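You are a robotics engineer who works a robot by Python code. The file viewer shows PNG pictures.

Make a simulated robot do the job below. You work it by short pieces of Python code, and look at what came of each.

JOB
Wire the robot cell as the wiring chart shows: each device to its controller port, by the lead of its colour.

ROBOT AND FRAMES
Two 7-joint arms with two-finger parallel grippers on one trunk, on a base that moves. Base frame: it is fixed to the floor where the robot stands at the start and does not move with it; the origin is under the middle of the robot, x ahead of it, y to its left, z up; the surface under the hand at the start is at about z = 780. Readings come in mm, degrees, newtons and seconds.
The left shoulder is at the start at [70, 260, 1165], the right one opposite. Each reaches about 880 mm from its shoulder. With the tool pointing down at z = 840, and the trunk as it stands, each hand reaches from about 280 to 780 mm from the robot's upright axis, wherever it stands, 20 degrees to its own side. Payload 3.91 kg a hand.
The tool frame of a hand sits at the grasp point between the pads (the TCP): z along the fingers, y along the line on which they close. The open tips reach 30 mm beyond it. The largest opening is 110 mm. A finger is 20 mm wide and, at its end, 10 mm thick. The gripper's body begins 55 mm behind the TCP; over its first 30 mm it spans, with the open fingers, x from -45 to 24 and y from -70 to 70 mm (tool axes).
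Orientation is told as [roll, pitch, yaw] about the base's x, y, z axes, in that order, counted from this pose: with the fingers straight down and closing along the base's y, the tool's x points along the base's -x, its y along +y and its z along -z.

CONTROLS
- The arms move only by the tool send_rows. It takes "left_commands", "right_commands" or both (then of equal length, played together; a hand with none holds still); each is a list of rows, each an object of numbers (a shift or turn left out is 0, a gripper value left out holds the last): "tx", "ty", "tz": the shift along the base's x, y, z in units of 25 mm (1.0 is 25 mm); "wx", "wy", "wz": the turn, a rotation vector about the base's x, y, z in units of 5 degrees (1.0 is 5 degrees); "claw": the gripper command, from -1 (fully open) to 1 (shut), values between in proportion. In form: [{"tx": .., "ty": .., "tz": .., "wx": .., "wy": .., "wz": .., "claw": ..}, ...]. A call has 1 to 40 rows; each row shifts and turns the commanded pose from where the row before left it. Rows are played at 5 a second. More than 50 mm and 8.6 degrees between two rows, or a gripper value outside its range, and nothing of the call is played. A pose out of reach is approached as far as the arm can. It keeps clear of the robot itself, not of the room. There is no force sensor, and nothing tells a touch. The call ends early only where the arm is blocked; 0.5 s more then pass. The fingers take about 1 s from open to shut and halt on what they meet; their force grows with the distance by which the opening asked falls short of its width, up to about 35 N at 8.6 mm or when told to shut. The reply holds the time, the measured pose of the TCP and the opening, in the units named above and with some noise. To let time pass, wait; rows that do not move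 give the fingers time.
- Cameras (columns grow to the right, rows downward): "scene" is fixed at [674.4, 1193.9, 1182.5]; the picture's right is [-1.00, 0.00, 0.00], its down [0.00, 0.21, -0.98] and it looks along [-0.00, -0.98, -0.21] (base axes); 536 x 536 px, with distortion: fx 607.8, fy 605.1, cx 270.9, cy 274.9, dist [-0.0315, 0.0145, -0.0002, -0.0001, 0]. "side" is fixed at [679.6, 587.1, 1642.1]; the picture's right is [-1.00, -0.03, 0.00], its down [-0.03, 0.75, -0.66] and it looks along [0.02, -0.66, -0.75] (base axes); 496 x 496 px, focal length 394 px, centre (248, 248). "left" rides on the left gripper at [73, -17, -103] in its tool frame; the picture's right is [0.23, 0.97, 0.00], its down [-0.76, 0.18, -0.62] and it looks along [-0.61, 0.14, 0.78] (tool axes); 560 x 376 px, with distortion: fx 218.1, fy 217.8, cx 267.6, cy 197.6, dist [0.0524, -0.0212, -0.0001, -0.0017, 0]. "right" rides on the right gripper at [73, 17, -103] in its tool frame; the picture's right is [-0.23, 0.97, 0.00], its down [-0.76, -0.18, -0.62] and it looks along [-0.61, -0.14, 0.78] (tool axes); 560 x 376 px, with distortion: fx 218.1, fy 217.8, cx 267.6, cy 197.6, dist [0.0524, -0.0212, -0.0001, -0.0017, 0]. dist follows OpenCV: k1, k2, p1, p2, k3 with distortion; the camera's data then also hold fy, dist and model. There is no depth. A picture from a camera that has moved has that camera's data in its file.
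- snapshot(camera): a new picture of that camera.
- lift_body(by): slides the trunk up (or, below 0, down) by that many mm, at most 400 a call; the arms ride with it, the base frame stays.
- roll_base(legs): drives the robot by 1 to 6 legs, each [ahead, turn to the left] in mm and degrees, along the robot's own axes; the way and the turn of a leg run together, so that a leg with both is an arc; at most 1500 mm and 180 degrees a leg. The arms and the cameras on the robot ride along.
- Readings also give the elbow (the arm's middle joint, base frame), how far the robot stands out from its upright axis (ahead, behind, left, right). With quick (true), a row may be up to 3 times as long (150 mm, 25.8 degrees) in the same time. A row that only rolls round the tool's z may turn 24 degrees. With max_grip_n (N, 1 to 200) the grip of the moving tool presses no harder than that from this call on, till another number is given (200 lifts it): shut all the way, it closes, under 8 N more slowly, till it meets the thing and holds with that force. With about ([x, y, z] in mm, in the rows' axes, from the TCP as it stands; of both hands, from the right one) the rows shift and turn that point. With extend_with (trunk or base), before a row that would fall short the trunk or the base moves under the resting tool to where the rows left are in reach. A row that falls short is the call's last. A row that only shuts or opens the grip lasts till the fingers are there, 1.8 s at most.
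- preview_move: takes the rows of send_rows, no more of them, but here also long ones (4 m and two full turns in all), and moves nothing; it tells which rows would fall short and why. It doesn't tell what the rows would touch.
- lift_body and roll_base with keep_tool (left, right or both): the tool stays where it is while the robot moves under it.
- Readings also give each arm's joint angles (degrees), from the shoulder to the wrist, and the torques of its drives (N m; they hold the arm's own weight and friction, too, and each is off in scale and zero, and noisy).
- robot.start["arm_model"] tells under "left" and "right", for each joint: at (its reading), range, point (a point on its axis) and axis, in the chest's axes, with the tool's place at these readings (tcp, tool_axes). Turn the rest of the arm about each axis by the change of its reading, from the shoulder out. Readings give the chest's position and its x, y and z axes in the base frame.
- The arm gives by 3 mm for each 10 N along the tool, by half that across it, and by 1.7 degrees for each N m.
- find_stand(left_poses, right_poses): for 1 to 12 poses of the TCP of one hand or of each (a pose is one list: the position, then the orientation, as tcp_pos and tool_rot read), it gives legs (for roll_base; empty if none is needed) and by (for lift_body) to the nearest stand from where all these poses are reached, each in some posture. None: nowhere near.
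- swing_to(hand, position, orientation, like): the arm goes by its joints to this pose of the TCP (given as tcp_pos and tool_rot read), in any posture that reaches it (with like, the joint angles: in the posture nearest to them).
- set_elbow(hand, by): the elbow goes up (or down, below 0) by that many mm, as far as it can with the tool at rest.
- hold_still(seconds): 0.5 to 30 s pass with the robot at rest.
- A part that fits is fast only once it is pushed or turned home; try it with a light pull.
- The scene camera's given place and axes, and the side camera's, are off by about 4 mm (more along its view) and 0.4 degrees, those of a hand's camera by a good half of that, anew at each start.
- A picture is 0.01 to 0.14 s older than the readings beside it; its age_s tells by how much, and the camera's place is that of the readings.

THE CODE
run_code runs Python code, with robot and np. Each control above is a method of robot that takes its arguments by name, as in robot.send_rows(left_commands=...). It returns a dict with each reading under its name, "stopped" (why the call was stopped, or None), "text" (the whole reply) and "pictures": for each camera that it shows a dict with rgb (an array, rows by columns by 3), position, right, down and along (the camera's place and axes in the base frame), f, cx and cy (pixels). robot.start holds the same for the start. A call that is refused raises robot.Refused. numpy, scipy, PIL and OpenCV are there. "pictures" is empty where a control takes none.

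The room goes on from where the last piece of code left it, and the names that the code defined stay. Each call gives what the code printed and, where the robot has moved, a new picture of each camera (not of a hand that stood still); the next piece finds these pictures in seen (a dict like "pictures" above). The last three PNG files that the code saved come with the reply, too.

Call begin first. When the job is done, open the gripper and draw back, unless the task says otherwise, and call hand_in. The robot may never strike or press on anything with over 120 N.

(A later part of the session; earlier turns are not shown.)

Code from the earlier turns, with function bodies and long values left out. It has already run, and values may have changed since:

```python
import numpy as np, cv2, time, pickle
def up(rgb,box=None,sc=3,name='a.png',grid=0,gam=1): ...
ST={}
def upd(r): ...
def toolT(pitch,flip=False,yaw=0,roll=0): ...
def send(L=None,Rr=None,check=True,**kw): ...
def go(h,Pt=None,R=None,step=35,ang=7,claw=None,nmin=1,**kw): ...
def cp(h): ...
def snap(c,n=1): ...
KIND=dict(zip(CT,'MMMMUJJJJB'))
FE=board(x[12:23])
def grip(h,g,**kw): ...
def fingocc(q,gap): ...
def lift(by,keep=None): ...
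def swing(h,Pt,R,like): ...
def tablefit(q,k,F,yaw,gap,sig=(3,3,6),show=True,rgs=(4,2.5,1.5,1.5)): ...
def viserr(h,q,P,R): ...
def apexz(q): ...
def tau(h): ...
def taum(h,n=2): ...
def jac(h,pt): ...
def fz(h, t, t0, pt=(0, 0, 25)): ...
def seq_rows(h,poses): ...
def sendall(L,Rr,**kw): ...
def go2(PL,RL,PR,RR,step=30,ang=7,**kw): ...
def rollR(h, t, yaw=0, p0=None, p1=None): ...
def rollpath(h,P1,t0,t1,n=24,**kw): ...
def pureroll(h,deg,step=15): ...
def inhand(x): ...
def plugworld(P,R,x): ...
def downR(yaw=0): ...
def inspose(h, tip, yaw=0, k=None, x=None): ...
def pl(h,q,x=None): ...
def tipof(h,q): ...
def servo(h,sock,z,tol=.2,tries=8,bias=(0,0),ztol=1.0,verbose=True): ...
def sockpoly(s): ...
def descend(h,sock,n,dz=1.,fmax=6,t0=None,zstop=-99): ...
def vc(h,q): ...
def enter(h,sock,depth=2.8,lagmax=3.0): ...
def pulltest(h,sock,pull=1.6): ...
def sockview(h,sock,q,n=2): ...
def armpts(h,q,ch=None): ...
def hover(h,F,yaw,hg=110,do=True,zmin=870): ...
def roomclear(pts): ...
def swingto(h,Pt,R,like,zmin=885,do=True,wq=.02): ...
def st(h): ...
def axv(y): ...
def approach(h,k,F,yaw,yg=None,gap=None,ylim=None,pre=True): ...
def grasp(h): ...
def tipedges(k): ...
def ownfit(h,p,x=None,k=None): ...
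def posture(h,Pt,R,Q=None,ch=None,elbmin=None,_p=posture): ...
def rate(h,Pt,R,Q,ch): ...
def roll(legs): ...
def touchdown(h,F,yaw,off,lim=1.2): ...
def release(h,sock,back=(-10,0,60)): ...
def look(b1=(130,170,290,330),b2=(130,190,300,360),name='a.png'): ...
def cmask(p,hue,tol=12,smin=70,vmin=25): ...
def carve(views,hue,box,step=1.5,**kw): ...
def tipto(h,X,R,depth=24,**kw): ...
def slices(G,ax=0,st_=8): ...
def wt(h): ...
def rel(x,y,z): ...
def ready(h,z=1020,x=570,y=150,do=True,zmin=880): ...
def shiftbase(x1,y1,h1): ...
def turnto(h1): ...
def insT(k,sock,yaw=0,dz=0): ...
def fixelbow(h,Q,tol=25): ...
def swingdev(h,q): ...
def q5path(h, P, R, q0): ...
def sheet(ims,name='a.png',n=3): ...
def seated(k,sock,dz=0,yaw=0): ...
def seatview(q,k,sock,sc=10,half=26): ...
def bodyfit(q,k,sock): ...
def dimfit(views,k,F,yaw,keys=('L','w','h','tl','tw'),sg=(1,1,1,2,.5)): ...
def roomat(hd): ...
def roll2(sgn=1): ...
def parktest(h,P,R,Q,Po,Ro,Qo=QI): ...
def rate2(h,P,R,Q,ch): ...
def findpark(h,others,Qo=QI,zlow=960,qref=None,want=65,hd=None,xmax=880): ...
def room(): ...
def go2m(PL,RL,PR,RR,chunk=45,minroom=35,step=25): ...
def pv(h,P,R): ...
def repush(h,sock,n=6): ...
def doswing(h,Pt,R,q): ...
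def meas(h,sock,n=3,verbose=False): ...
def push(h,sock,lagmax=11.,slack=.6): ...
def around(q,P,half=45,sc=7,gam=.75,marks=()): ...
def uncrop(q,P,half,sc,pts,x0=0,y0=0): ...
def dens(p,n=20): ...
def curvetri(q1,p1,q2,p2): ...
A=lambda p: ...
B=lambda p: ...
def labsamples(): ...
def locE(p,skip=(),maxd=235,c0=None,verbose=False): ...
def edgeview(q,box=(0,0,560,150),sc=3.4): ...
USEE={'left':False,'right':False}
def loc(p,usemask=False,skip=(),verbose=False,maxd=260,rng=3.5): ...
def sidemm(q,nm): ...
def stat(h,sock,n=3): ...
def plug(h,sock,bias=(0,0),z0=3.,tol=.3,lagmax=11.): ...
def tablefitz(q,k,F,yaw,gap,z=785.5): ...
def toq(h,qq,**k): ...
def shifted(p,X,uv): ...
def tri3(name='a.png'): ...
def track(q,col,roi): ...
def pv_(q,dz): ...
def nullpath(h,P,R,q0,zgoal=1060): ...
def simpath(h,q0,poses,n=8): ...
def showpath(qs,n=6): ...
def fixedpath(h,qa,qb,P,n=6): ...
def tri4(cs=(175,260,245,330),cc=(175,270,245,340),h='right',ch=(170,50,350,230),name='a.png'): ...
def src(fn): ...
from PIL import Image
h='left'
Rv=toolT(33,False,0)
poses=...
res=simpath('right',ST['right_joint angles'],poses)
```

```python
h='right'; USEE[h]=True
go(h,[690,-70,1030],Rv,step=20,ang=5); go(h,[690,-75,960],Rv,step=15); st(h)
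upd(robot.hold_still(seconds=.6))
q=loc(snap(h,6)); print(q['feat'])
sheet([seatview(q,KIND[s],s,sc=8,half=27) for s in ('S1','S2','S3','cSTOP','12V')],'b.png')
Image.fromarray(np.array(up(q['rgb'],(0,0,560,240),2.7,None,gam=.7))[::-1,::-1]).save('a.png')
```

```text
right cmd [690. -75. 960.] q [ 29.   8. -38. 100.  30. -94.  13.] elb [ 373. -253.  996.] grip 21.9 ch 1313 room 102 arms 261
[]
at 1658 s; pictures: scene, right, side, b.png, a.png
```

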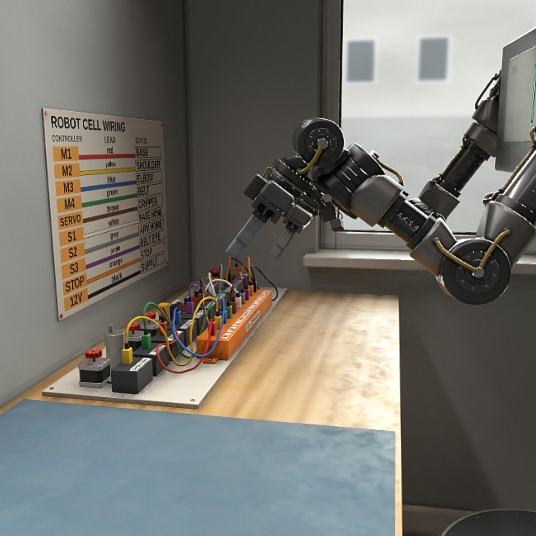

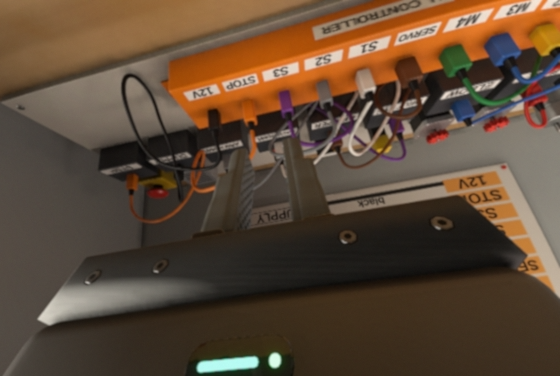

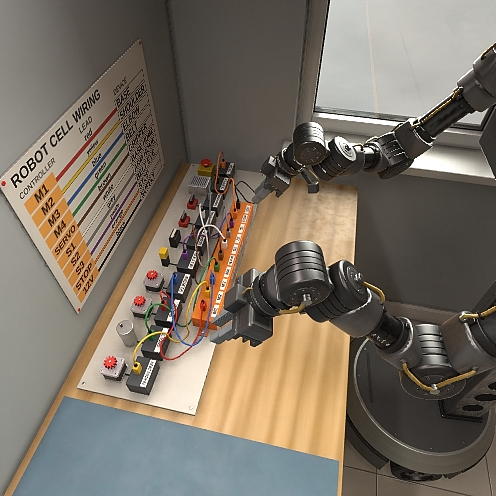

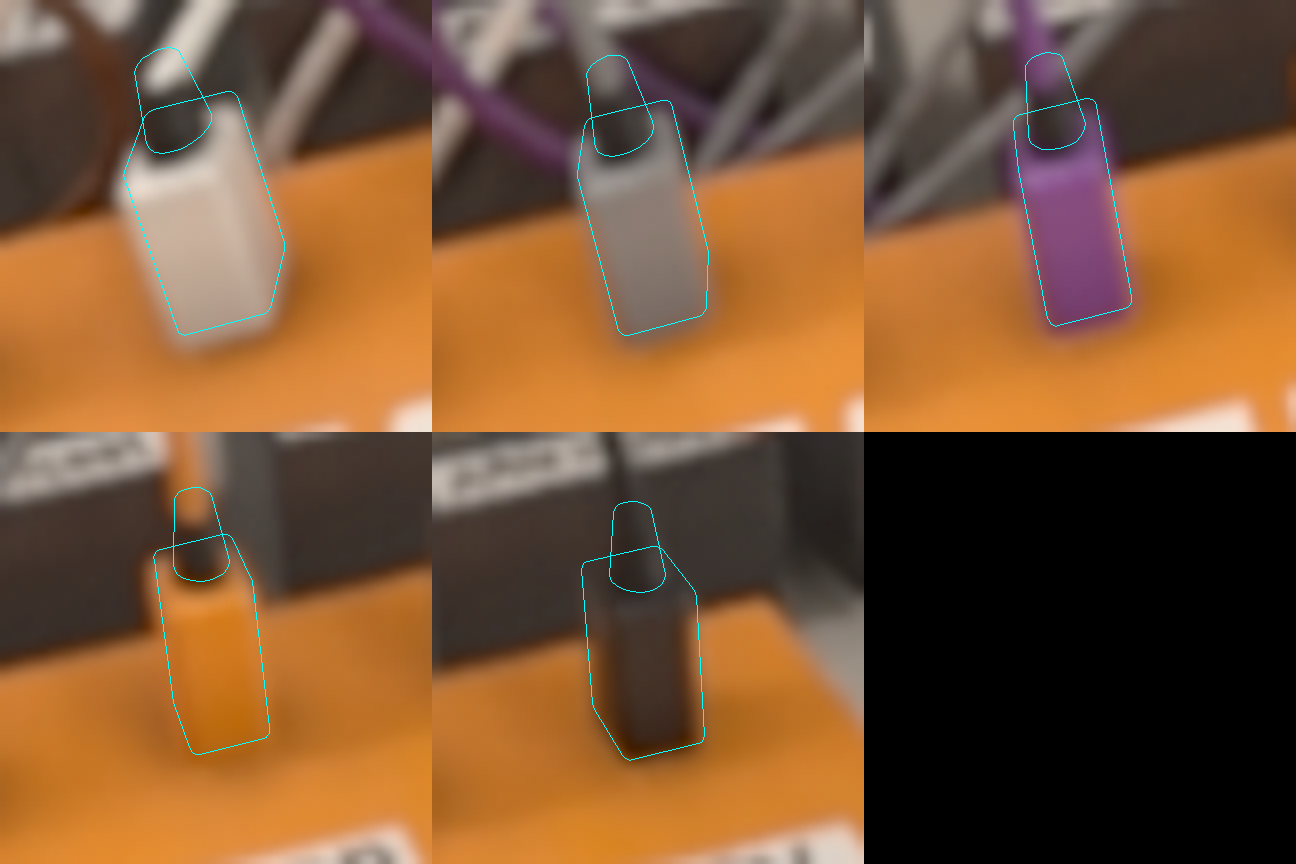

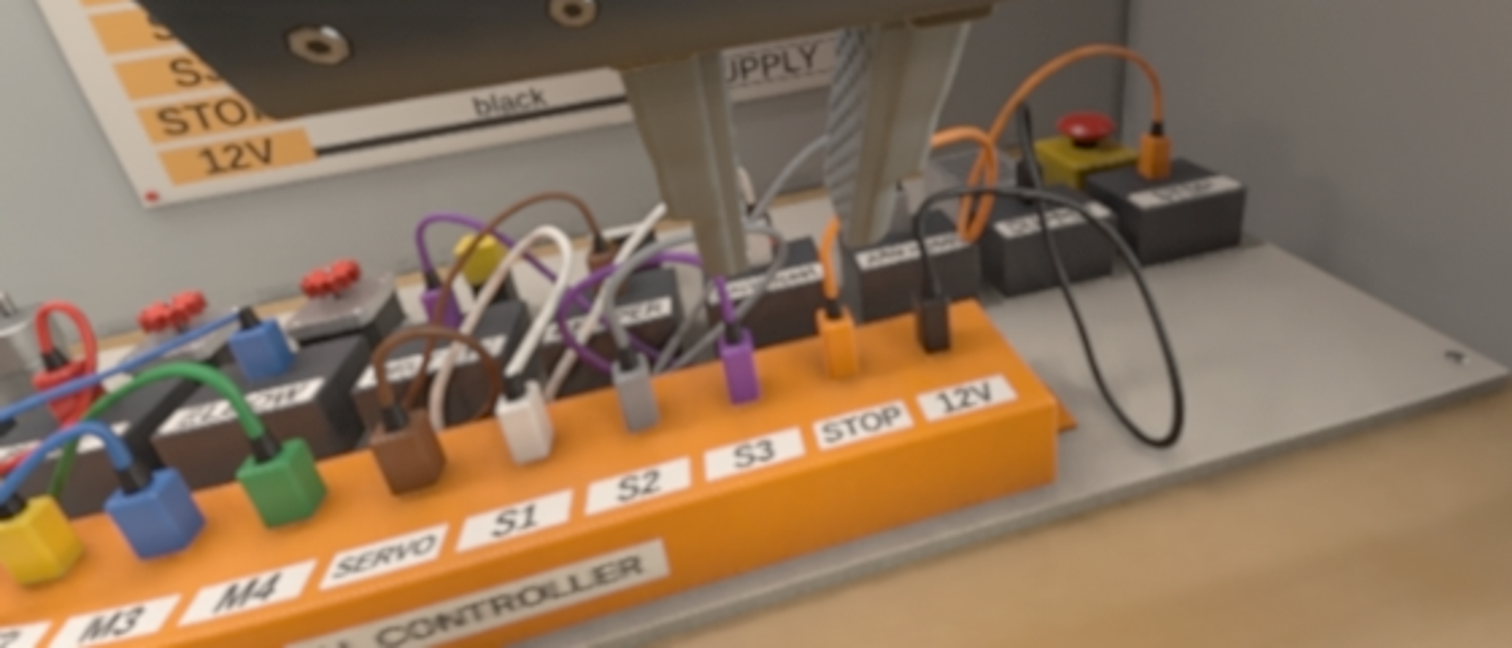

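```python
USEE[h]=False
q=loc(snap(h,6)); print(q['feat'])
sheet([seatview(q,KIND[s],s,sc=8,half=27) for s in ('S1','S2','S3','cSTOP','12V')],'a.png')
go(h,[700,-100,1030],Rv,step=15); go(h,[770,-170,1025],toolT(28,False,-8),step=15,ang=4); st(h)
upd(robot.hold_still(seconds=.6))
q=loc(snap(h,6)); print(q['feat'])
sheet([seatview(q,KIND[s],s,sc=10,half=22) for s in ('GRIPPER','BASEHOME','ARMHOME','SUPPLY','dSTOP')],'b.png')
Image.fromarray(np.array(up(q['rgb'],(0,0,560,240),2.7,None,gam=.7))[::-1,::-1]).save('c.png')
```

```text
[('L_S1', 0.02), ('L_S2', 0.06), ('L_S3', 0.04), ('L_cSTOP', 0.11), ('L_12V', 0.05)]
right cmd [ 770. -170. 1025.] q [  40.    7.  -20.   88.   28. -101.    3.] elb [ 431. -248. 1043.] grip 21.9 ch 1313 room 139 arms 358
[]
at 1662 s; pictures: scene, right, side, a.png, b.png, c.png
```

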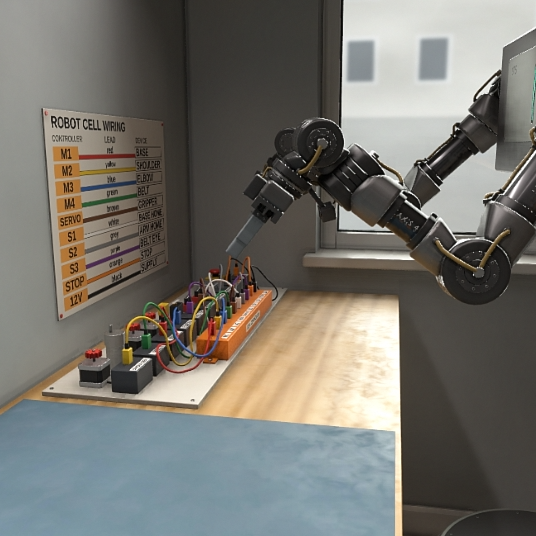

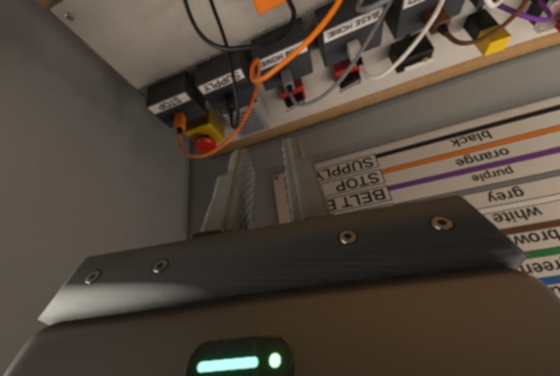

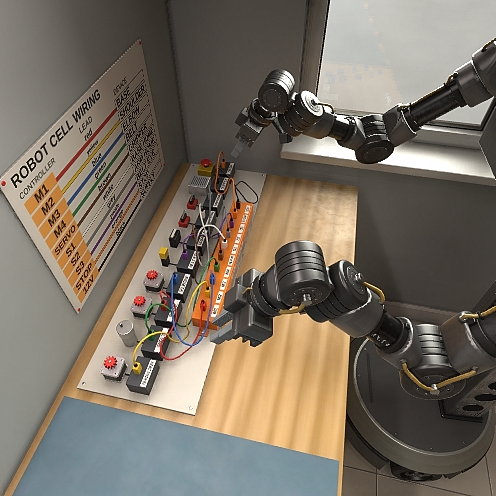

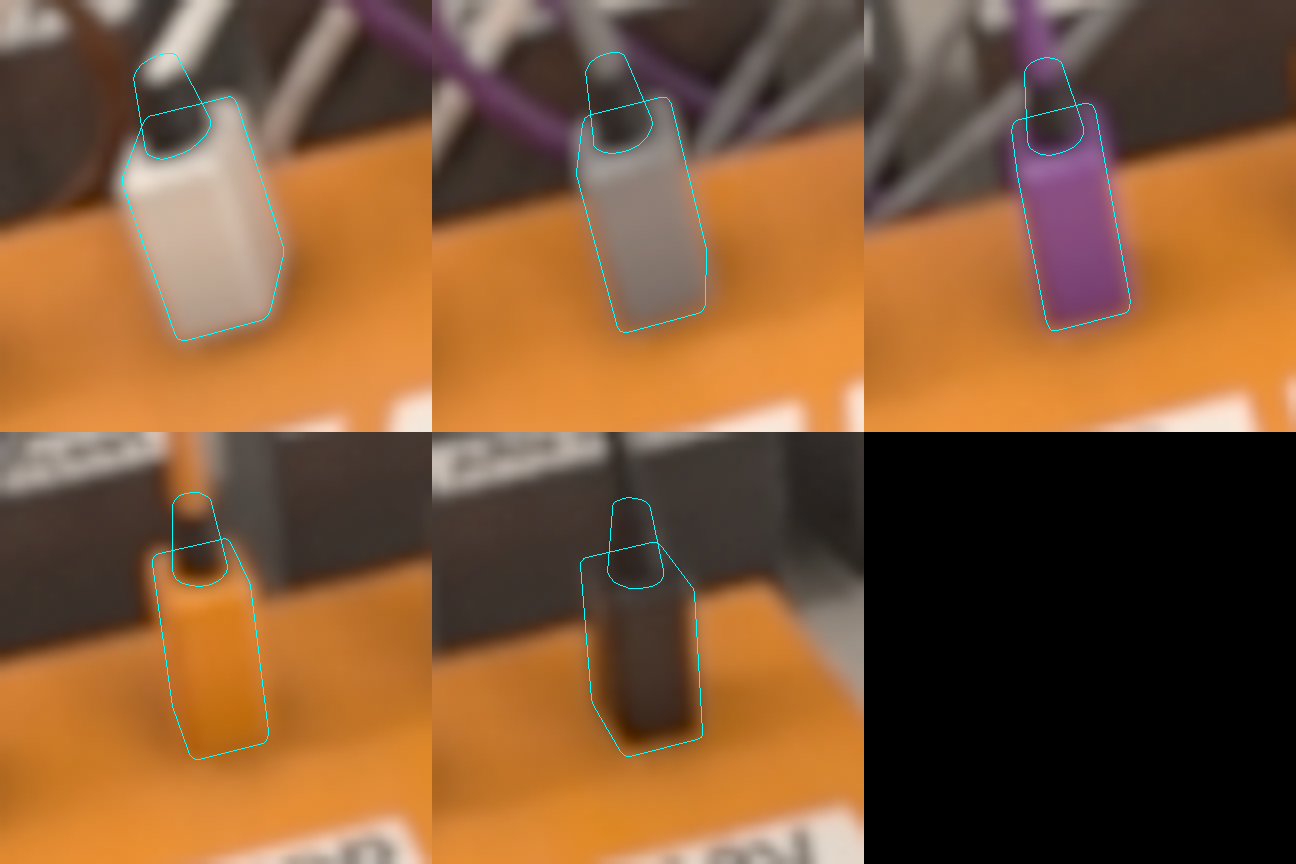

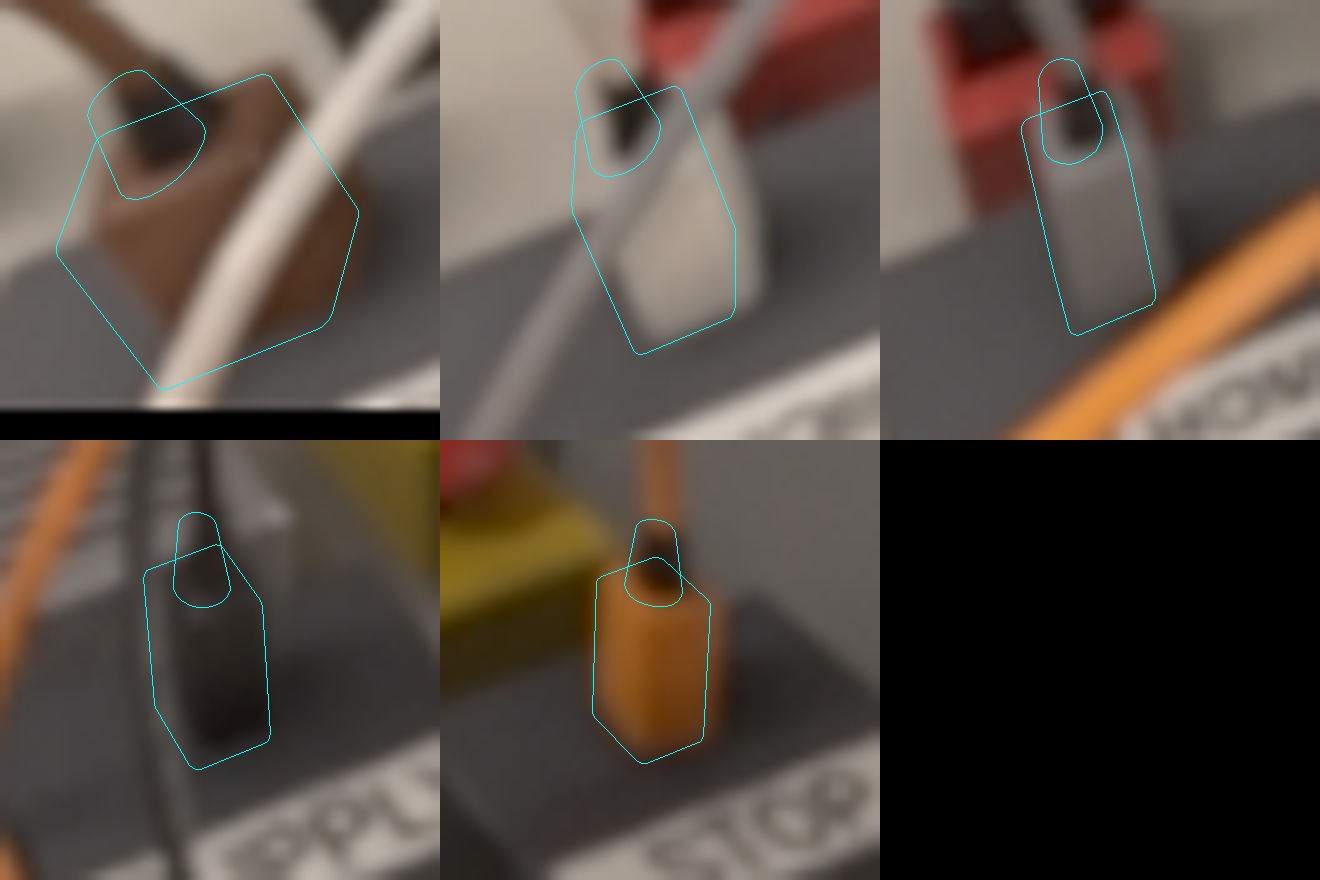

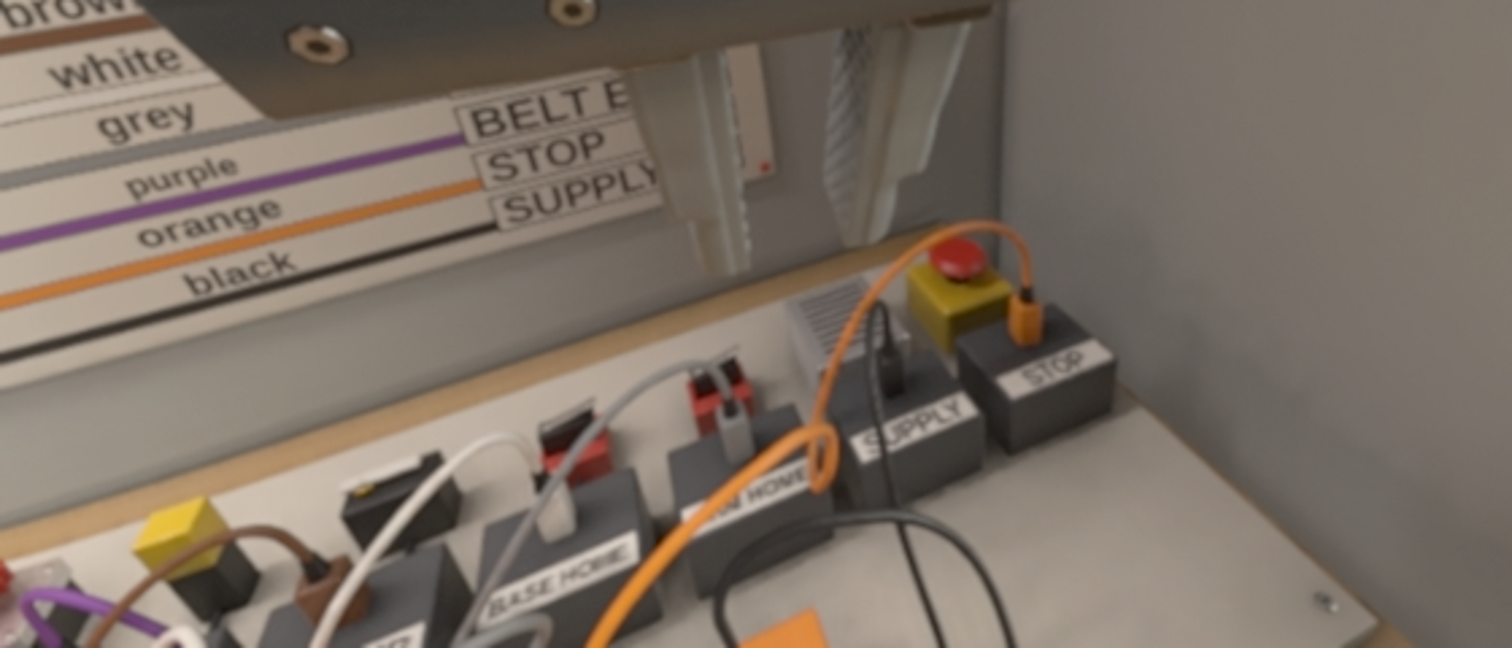

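```python
for f in ('locE','loc','overlay'):
    b=src(f); print(b[1] if b else (f,'not found'))
```

```text
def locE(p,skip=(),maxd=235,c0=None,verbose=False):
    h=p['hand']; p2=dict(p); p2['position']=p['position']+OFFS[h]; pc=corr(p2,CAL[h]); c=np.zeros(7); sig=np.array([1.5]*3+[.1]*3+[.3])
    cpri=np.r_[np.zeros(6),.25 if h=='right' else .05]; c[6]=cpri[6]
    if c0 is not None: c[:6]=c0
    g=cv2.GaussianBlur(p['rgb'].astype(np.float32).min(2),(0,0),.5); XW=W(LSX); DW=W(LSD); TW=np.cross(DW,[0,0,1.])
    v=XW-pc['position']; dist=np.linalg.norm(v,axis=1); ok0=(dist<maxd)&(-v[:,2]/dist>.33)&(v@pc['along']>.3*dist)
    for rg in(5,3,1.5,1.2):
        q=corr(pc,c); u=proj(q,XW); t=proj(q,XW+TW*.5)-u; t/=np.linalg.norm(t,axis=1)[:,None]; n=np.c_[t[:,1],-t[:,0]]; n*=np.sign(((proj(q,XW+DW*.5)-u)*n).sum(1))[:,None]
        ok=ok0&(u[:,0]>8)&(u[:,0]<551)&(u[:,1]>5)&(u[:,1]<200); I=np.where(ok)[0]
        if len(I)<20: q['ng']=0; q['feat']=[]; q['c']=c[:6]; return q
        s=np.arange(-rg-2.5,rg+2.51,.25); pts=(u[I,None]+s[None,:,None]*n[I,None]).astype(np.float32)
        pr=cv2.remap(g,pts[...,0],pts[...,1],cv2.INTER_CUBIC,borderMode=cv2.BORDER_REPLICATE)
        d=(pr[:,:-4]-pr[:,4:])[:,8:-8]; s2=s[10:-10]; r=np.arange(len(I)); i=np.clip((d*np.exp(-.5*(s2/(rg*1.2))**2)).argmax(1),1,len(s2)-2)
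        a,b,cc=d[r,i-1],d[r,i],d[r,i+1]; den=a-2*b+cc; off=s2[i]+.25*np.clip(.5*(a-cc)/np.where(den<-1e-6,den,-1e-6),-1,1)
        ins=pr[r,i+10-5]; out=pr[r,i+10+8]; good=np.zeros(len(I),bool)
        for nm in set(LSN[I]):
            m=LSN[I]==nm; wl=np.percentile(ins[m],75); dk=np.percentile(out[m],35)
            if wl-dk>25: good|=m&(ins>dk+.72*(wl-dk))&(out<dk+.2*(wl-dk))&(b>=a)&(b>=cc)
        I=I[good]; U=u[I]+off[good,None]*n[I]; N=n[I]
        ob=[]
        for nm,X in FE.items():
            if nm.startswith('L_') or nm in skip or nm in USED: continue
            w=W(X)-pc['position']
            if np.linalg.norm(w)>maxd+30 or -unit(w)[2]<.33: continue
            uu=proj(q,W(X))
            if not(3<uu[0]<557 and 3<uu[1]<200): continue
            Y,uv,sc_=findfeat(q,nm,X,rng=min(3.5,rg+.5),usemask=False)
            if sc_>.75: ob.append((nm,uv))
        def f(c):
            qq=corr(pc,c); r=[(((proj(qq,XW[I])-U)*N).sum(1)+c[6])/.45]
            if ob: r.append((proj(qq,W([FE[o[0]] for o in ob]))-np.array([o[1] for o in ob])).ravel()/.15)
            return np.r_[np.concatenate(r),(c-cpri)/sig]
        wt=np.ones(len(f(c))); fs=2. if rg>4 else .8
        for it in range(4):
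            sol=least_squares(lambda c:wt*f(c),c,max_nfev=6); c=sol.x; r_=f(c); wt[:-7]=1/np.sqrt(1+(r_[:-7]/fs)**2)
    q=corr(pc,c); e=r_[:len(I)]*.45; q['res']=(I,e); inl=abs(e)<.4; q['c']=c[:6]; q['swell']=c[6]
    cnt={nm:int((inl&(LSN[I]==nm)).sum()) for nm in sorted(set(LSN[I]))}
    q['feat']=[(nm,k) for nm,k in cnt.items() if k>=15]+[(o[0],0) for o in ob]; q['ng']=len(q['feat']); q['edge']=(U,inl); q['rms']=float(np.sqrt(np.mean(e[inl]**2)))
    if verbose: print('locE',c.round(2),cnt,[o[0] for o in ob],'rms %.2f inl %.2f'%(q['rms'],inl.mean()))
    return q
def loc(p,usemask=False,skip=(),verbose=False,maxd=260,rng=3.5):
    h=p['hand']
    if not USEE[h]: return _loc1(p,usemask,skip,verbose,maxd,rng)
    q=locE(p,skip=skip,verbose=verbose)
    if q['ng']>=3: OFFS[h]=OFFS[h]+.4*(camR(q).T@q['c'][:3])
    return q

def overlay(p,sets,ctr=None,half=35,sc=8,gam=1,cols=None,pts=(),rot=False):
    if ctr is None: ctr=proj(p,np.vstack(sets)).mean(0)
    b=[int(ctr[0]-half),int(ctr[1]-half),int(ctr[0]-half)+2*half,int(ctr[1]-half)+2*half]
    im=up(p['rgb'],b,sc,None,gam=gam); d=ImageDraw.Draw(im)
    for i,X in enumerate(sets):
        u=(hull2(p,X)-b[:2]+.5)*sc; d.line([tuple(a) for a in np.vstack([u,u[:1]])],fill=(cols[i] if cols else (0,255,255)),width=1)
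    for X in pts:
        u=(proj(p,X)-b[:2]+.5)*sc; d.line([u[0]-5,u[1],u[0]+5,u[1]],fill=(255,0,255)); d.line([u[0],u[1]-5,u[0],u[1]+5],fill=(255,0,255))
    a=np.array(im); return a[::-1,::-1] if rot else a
at 1662 s; pictures: none, as the robot has not moved
```

```python
p=snap(h,8)
q=locE(p,maxd=380,verbose=True); print(q['feat'])
sheet([seatview(q,KIND[s],s,sc=10,half=22) for s in ('GRIPPER','BASEHOME','ARMHOME','SUPPLY','dSTOP')],'b.png')
```

```text
locE [ 1.46 -0.76 -1.3   0.03  0.05 -0.    0.38] {np.str_('L_ARMHOME'): 24, np.str_('L_BASEHOME'): 34, np.str_('L_GRIPPER'): 2, np.str_('L_SUPPLY'): 32, np.str_('L_dSTOP'): 25} [] rms 0.15 inl 0.99
[(np.str_('L_ARMHOME'), 24), (np.str_('L_BASEHOME'), 34), (np.str_('L_SUPPLY'), 32), (np.str_('L_dSTOP'), 25)]
at 1662 s; pictures: b.png
```

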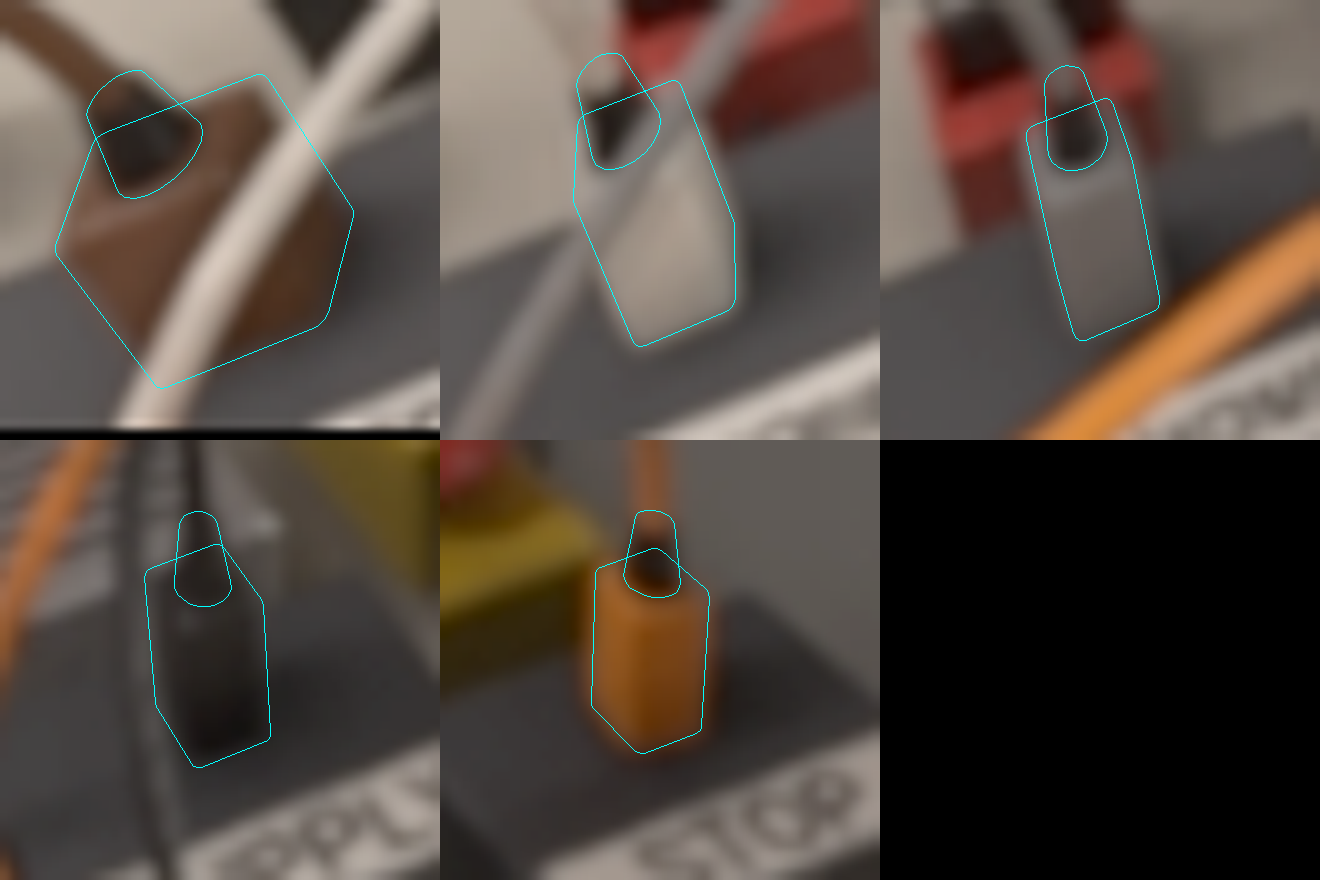

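```python
go(h,[700,-120,1025],Rv,step=18,ang=4); go(h,[695,-120,950],Rv,step=15); print(room())
go(h,[705,-120,910],Rv,step=10); st(h)
upd(robot.hold_still(seconds=.6))
p=snap(h,8); q=locE(p,maxd=300,verbose=True)
sheet([seatview(q,KIND[s],s,sc=9,half=27) for s in ('S3','cSTOP','12V')],'b.png')
Image.fromarray(np.array(up(q['rgb'],(100,20,420,220),4.5,None,gam=.7))[::-1,::-1]).save('c.png')
```

```text
88.2841894678013
right cmd [ 705. -120.  910.] q [ 22.   4. -25.  95.  28. -83.   1.] elb [ 335. -238.  974.] grip 21.9 ch 1313 room 100 arms 319
locE [-0.21  0.3  -0.55 -0.04  0.03  0.01  0.38] {np.str_('L_12V'): 16, np.str_('L_ARMHOME'): 10, np.str_('L_BASEHOME'): 22, np.str_('L_GRIPPER'): 13, np.str_('L_M4'): 7, np.str_('L_S1'): 20, np.str_('L_S2'): 25, np.str_('L_S3'): 25, np.str_('L_SERVO'): 26, np.str_('L_SUPPLY'): 4, np.str_('L_cSTOP'): 26} [] rms 0.14 inl 0.99
at 1667 s; pictures: scene, right, side, b.png, c.png
```

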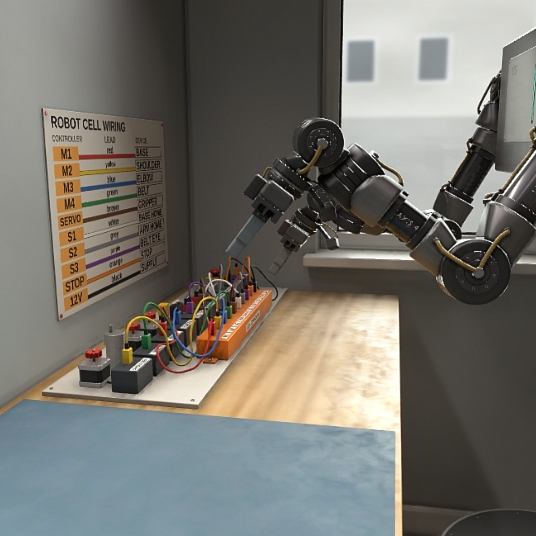

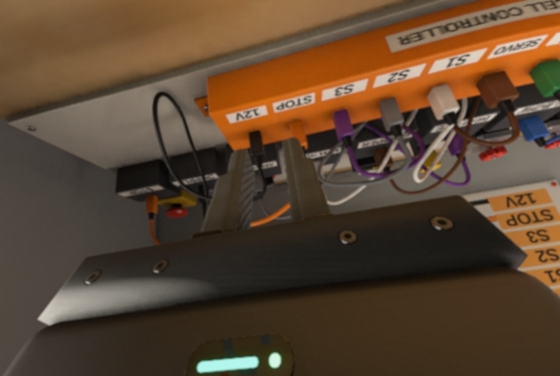

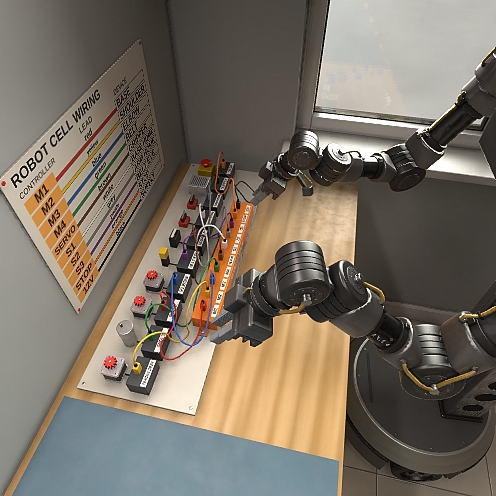

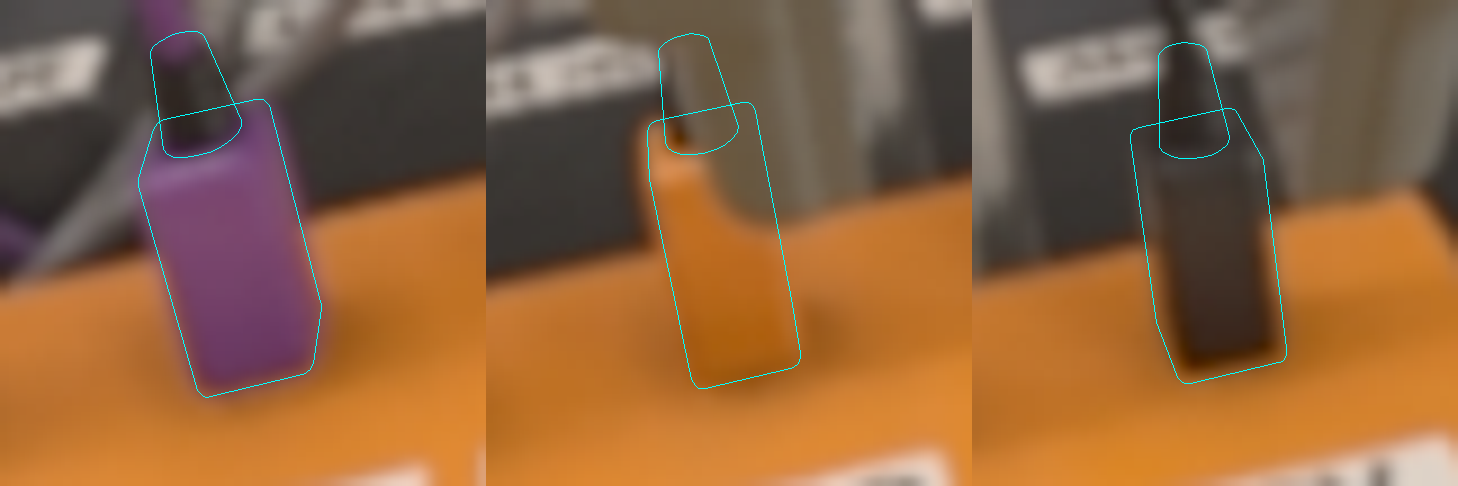

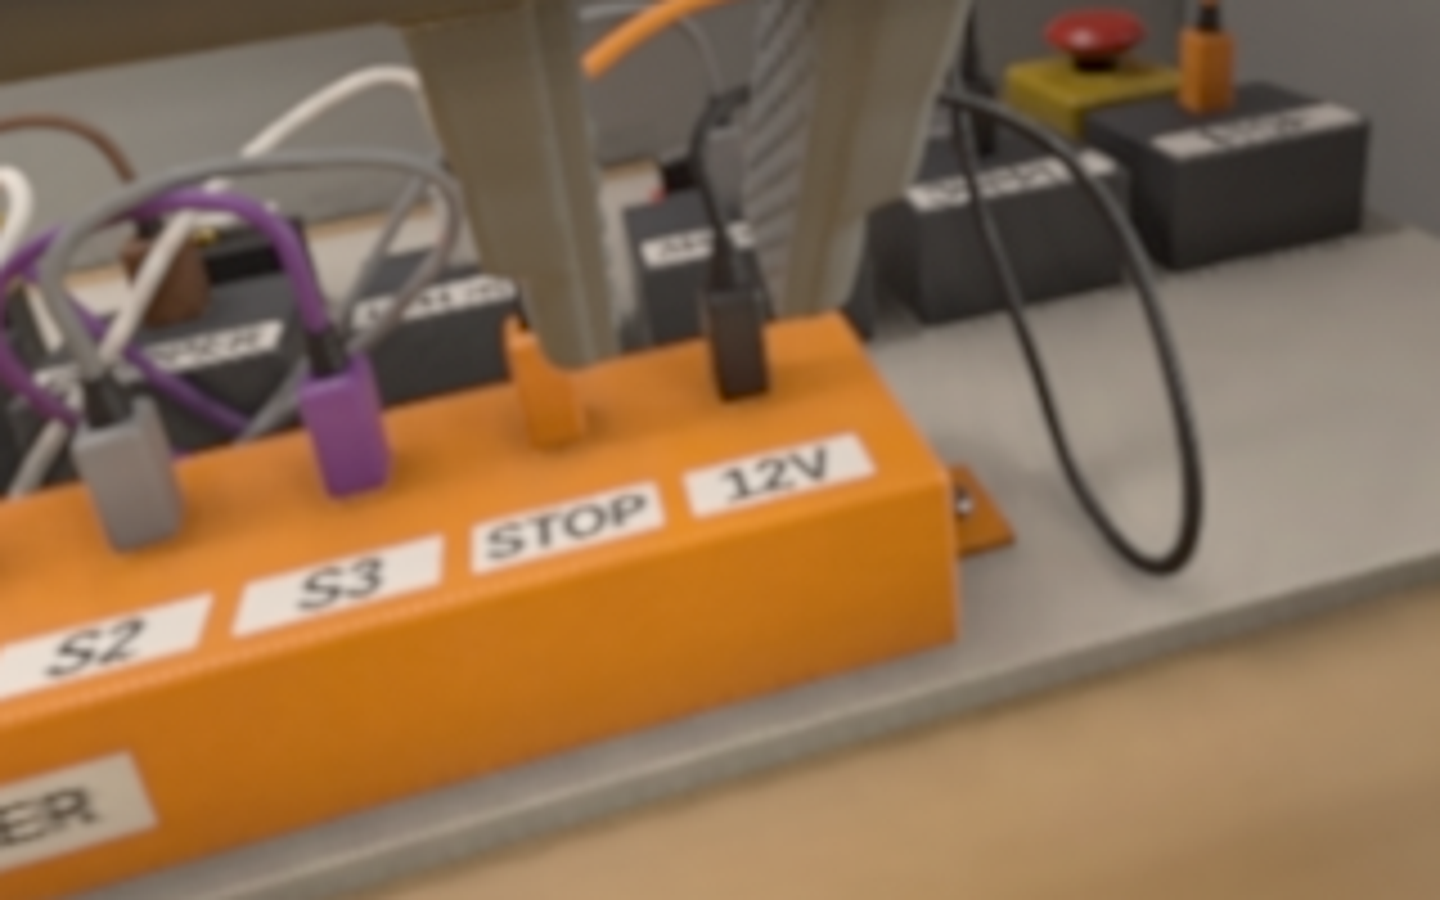

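```python
go(h,[695,-110,960],Rv,step=15); go(h,[700,-80,1040],toolT(38,False,0),step=20); st(h)
send([{'claw':-1}],[{'claw':-1}],check=False)
lift(30)
roll([[-70,0]]); st('left'); st('right')
upd(robot.hold_still(seconds=5))
sd_=snap('side',4); sc=snap('scene',4)
Image.fromarray(np.array(up(sd_['rgb'],(70,140,290,420),4.6,None))).save('a.png')
Image.fromarray(np.array(up(sc['rgb'],(30,100,310,420),4.2,None,gam=.8))).save('b.png')
print(ST['left_finger_gap'],ST['right_finger_gap'])
```

```text
right cmd [ 700.  -80. 1040.] q [  37.   12.  -42.  107.   30. -101.   17.] elb [ 413. -274. 1028.] grip 21.9 ch 1313 room 111 arms 258
base [1.5 7.  5.2] None
left cmd [ 601.  366. 1067.] q [ 28.   7.  -6. 107.  18. -98.  -8.] elb [ 248.  334. 1024.] grip 109.3 ch 1342 room 382 arms 257
right cmd [ 632.  -88. 1070.] q [  37.   12.  -43.  106.   32. -101.   16.] elb [ 347. -282. 1058.] grip 110.0 ch 1342 room 132 arms 257
109.3 110.0
at 1678 s; pictures: scene, right, left, side, a.png, b.png
```

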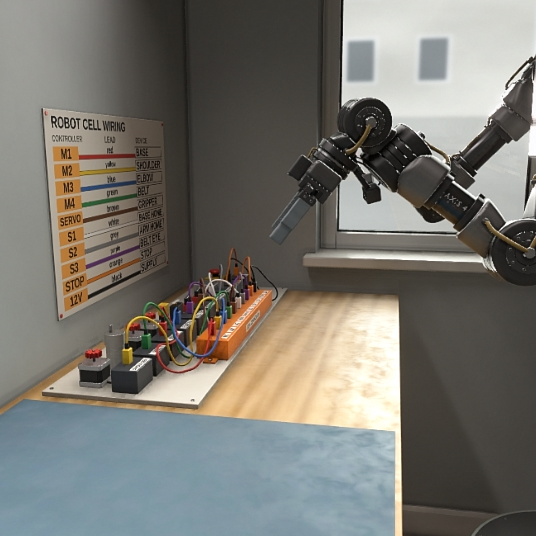

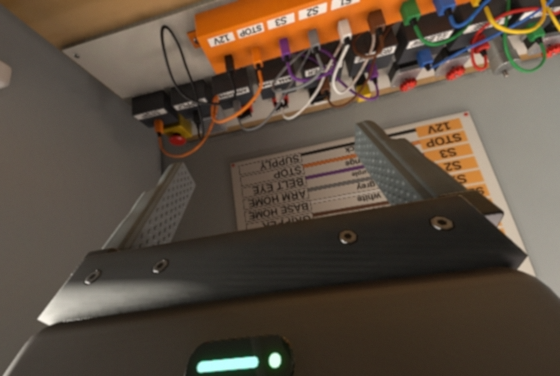

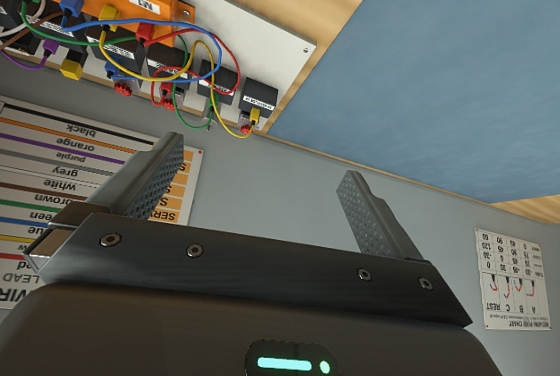

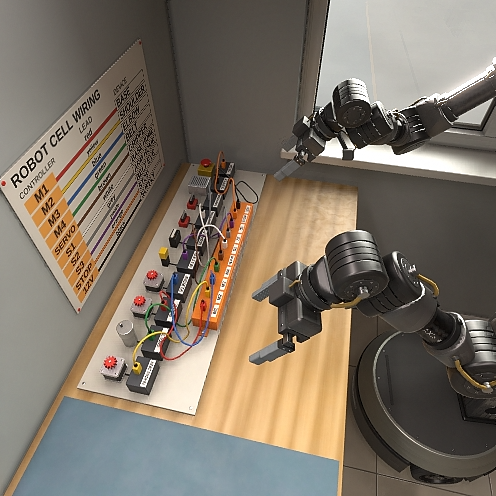

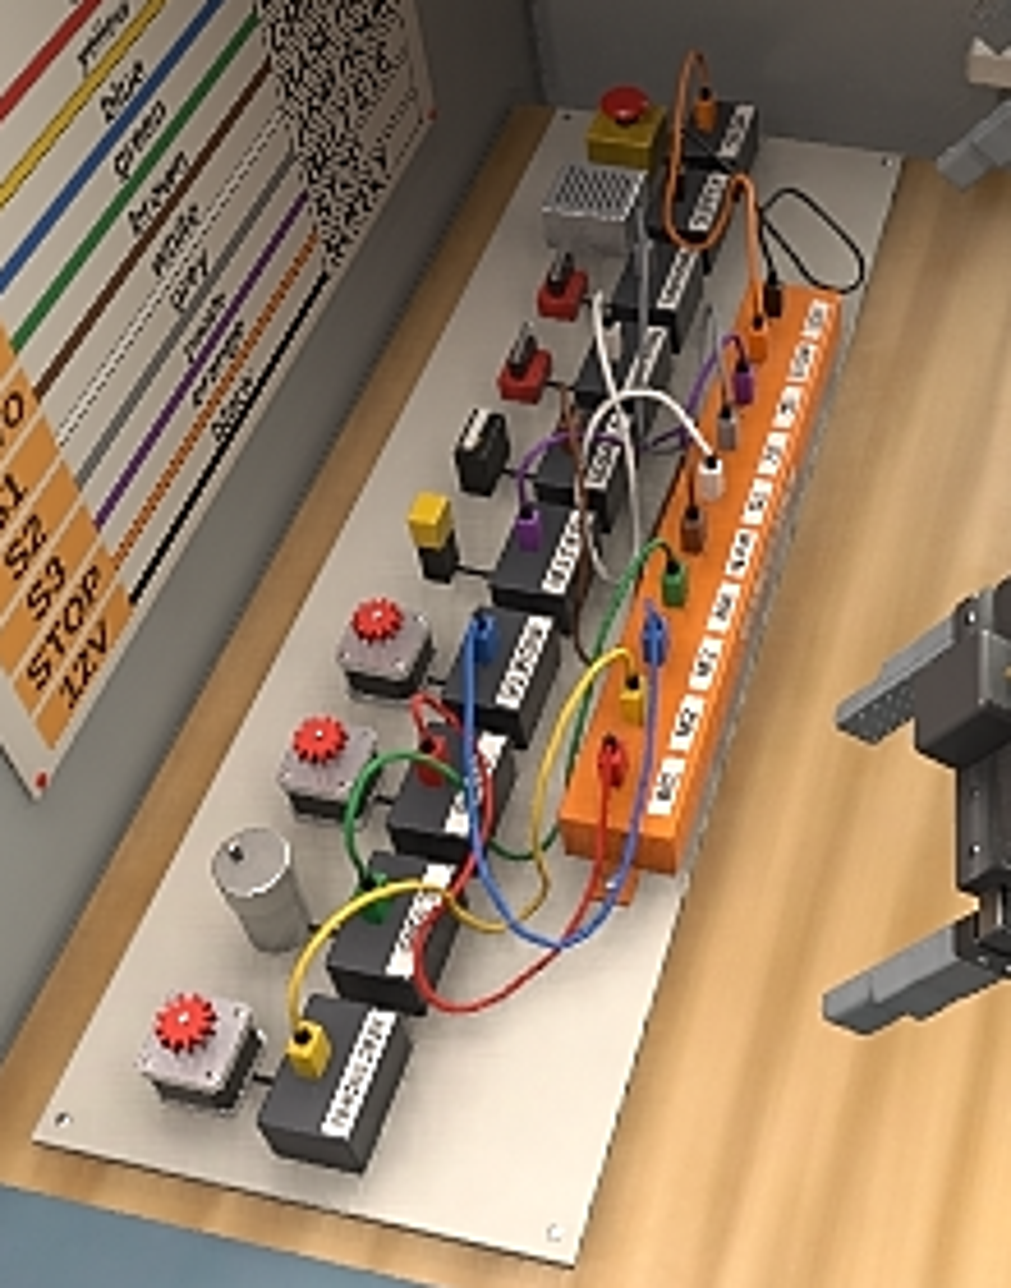

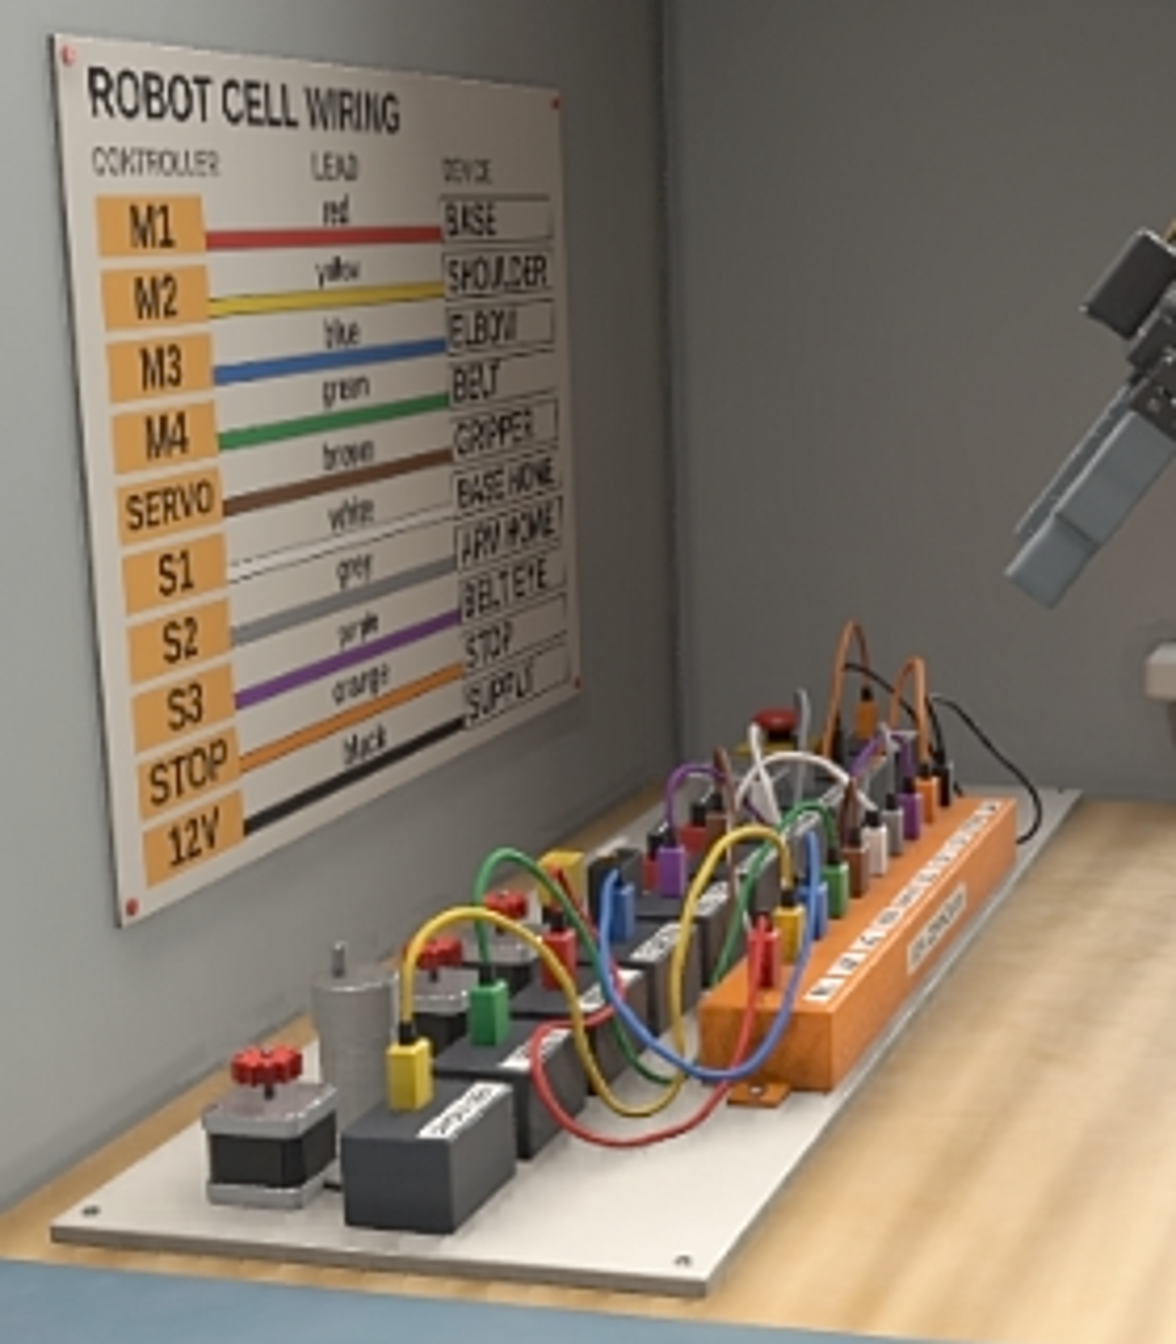

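Request:
hand_in()

```text
Handed in.
```

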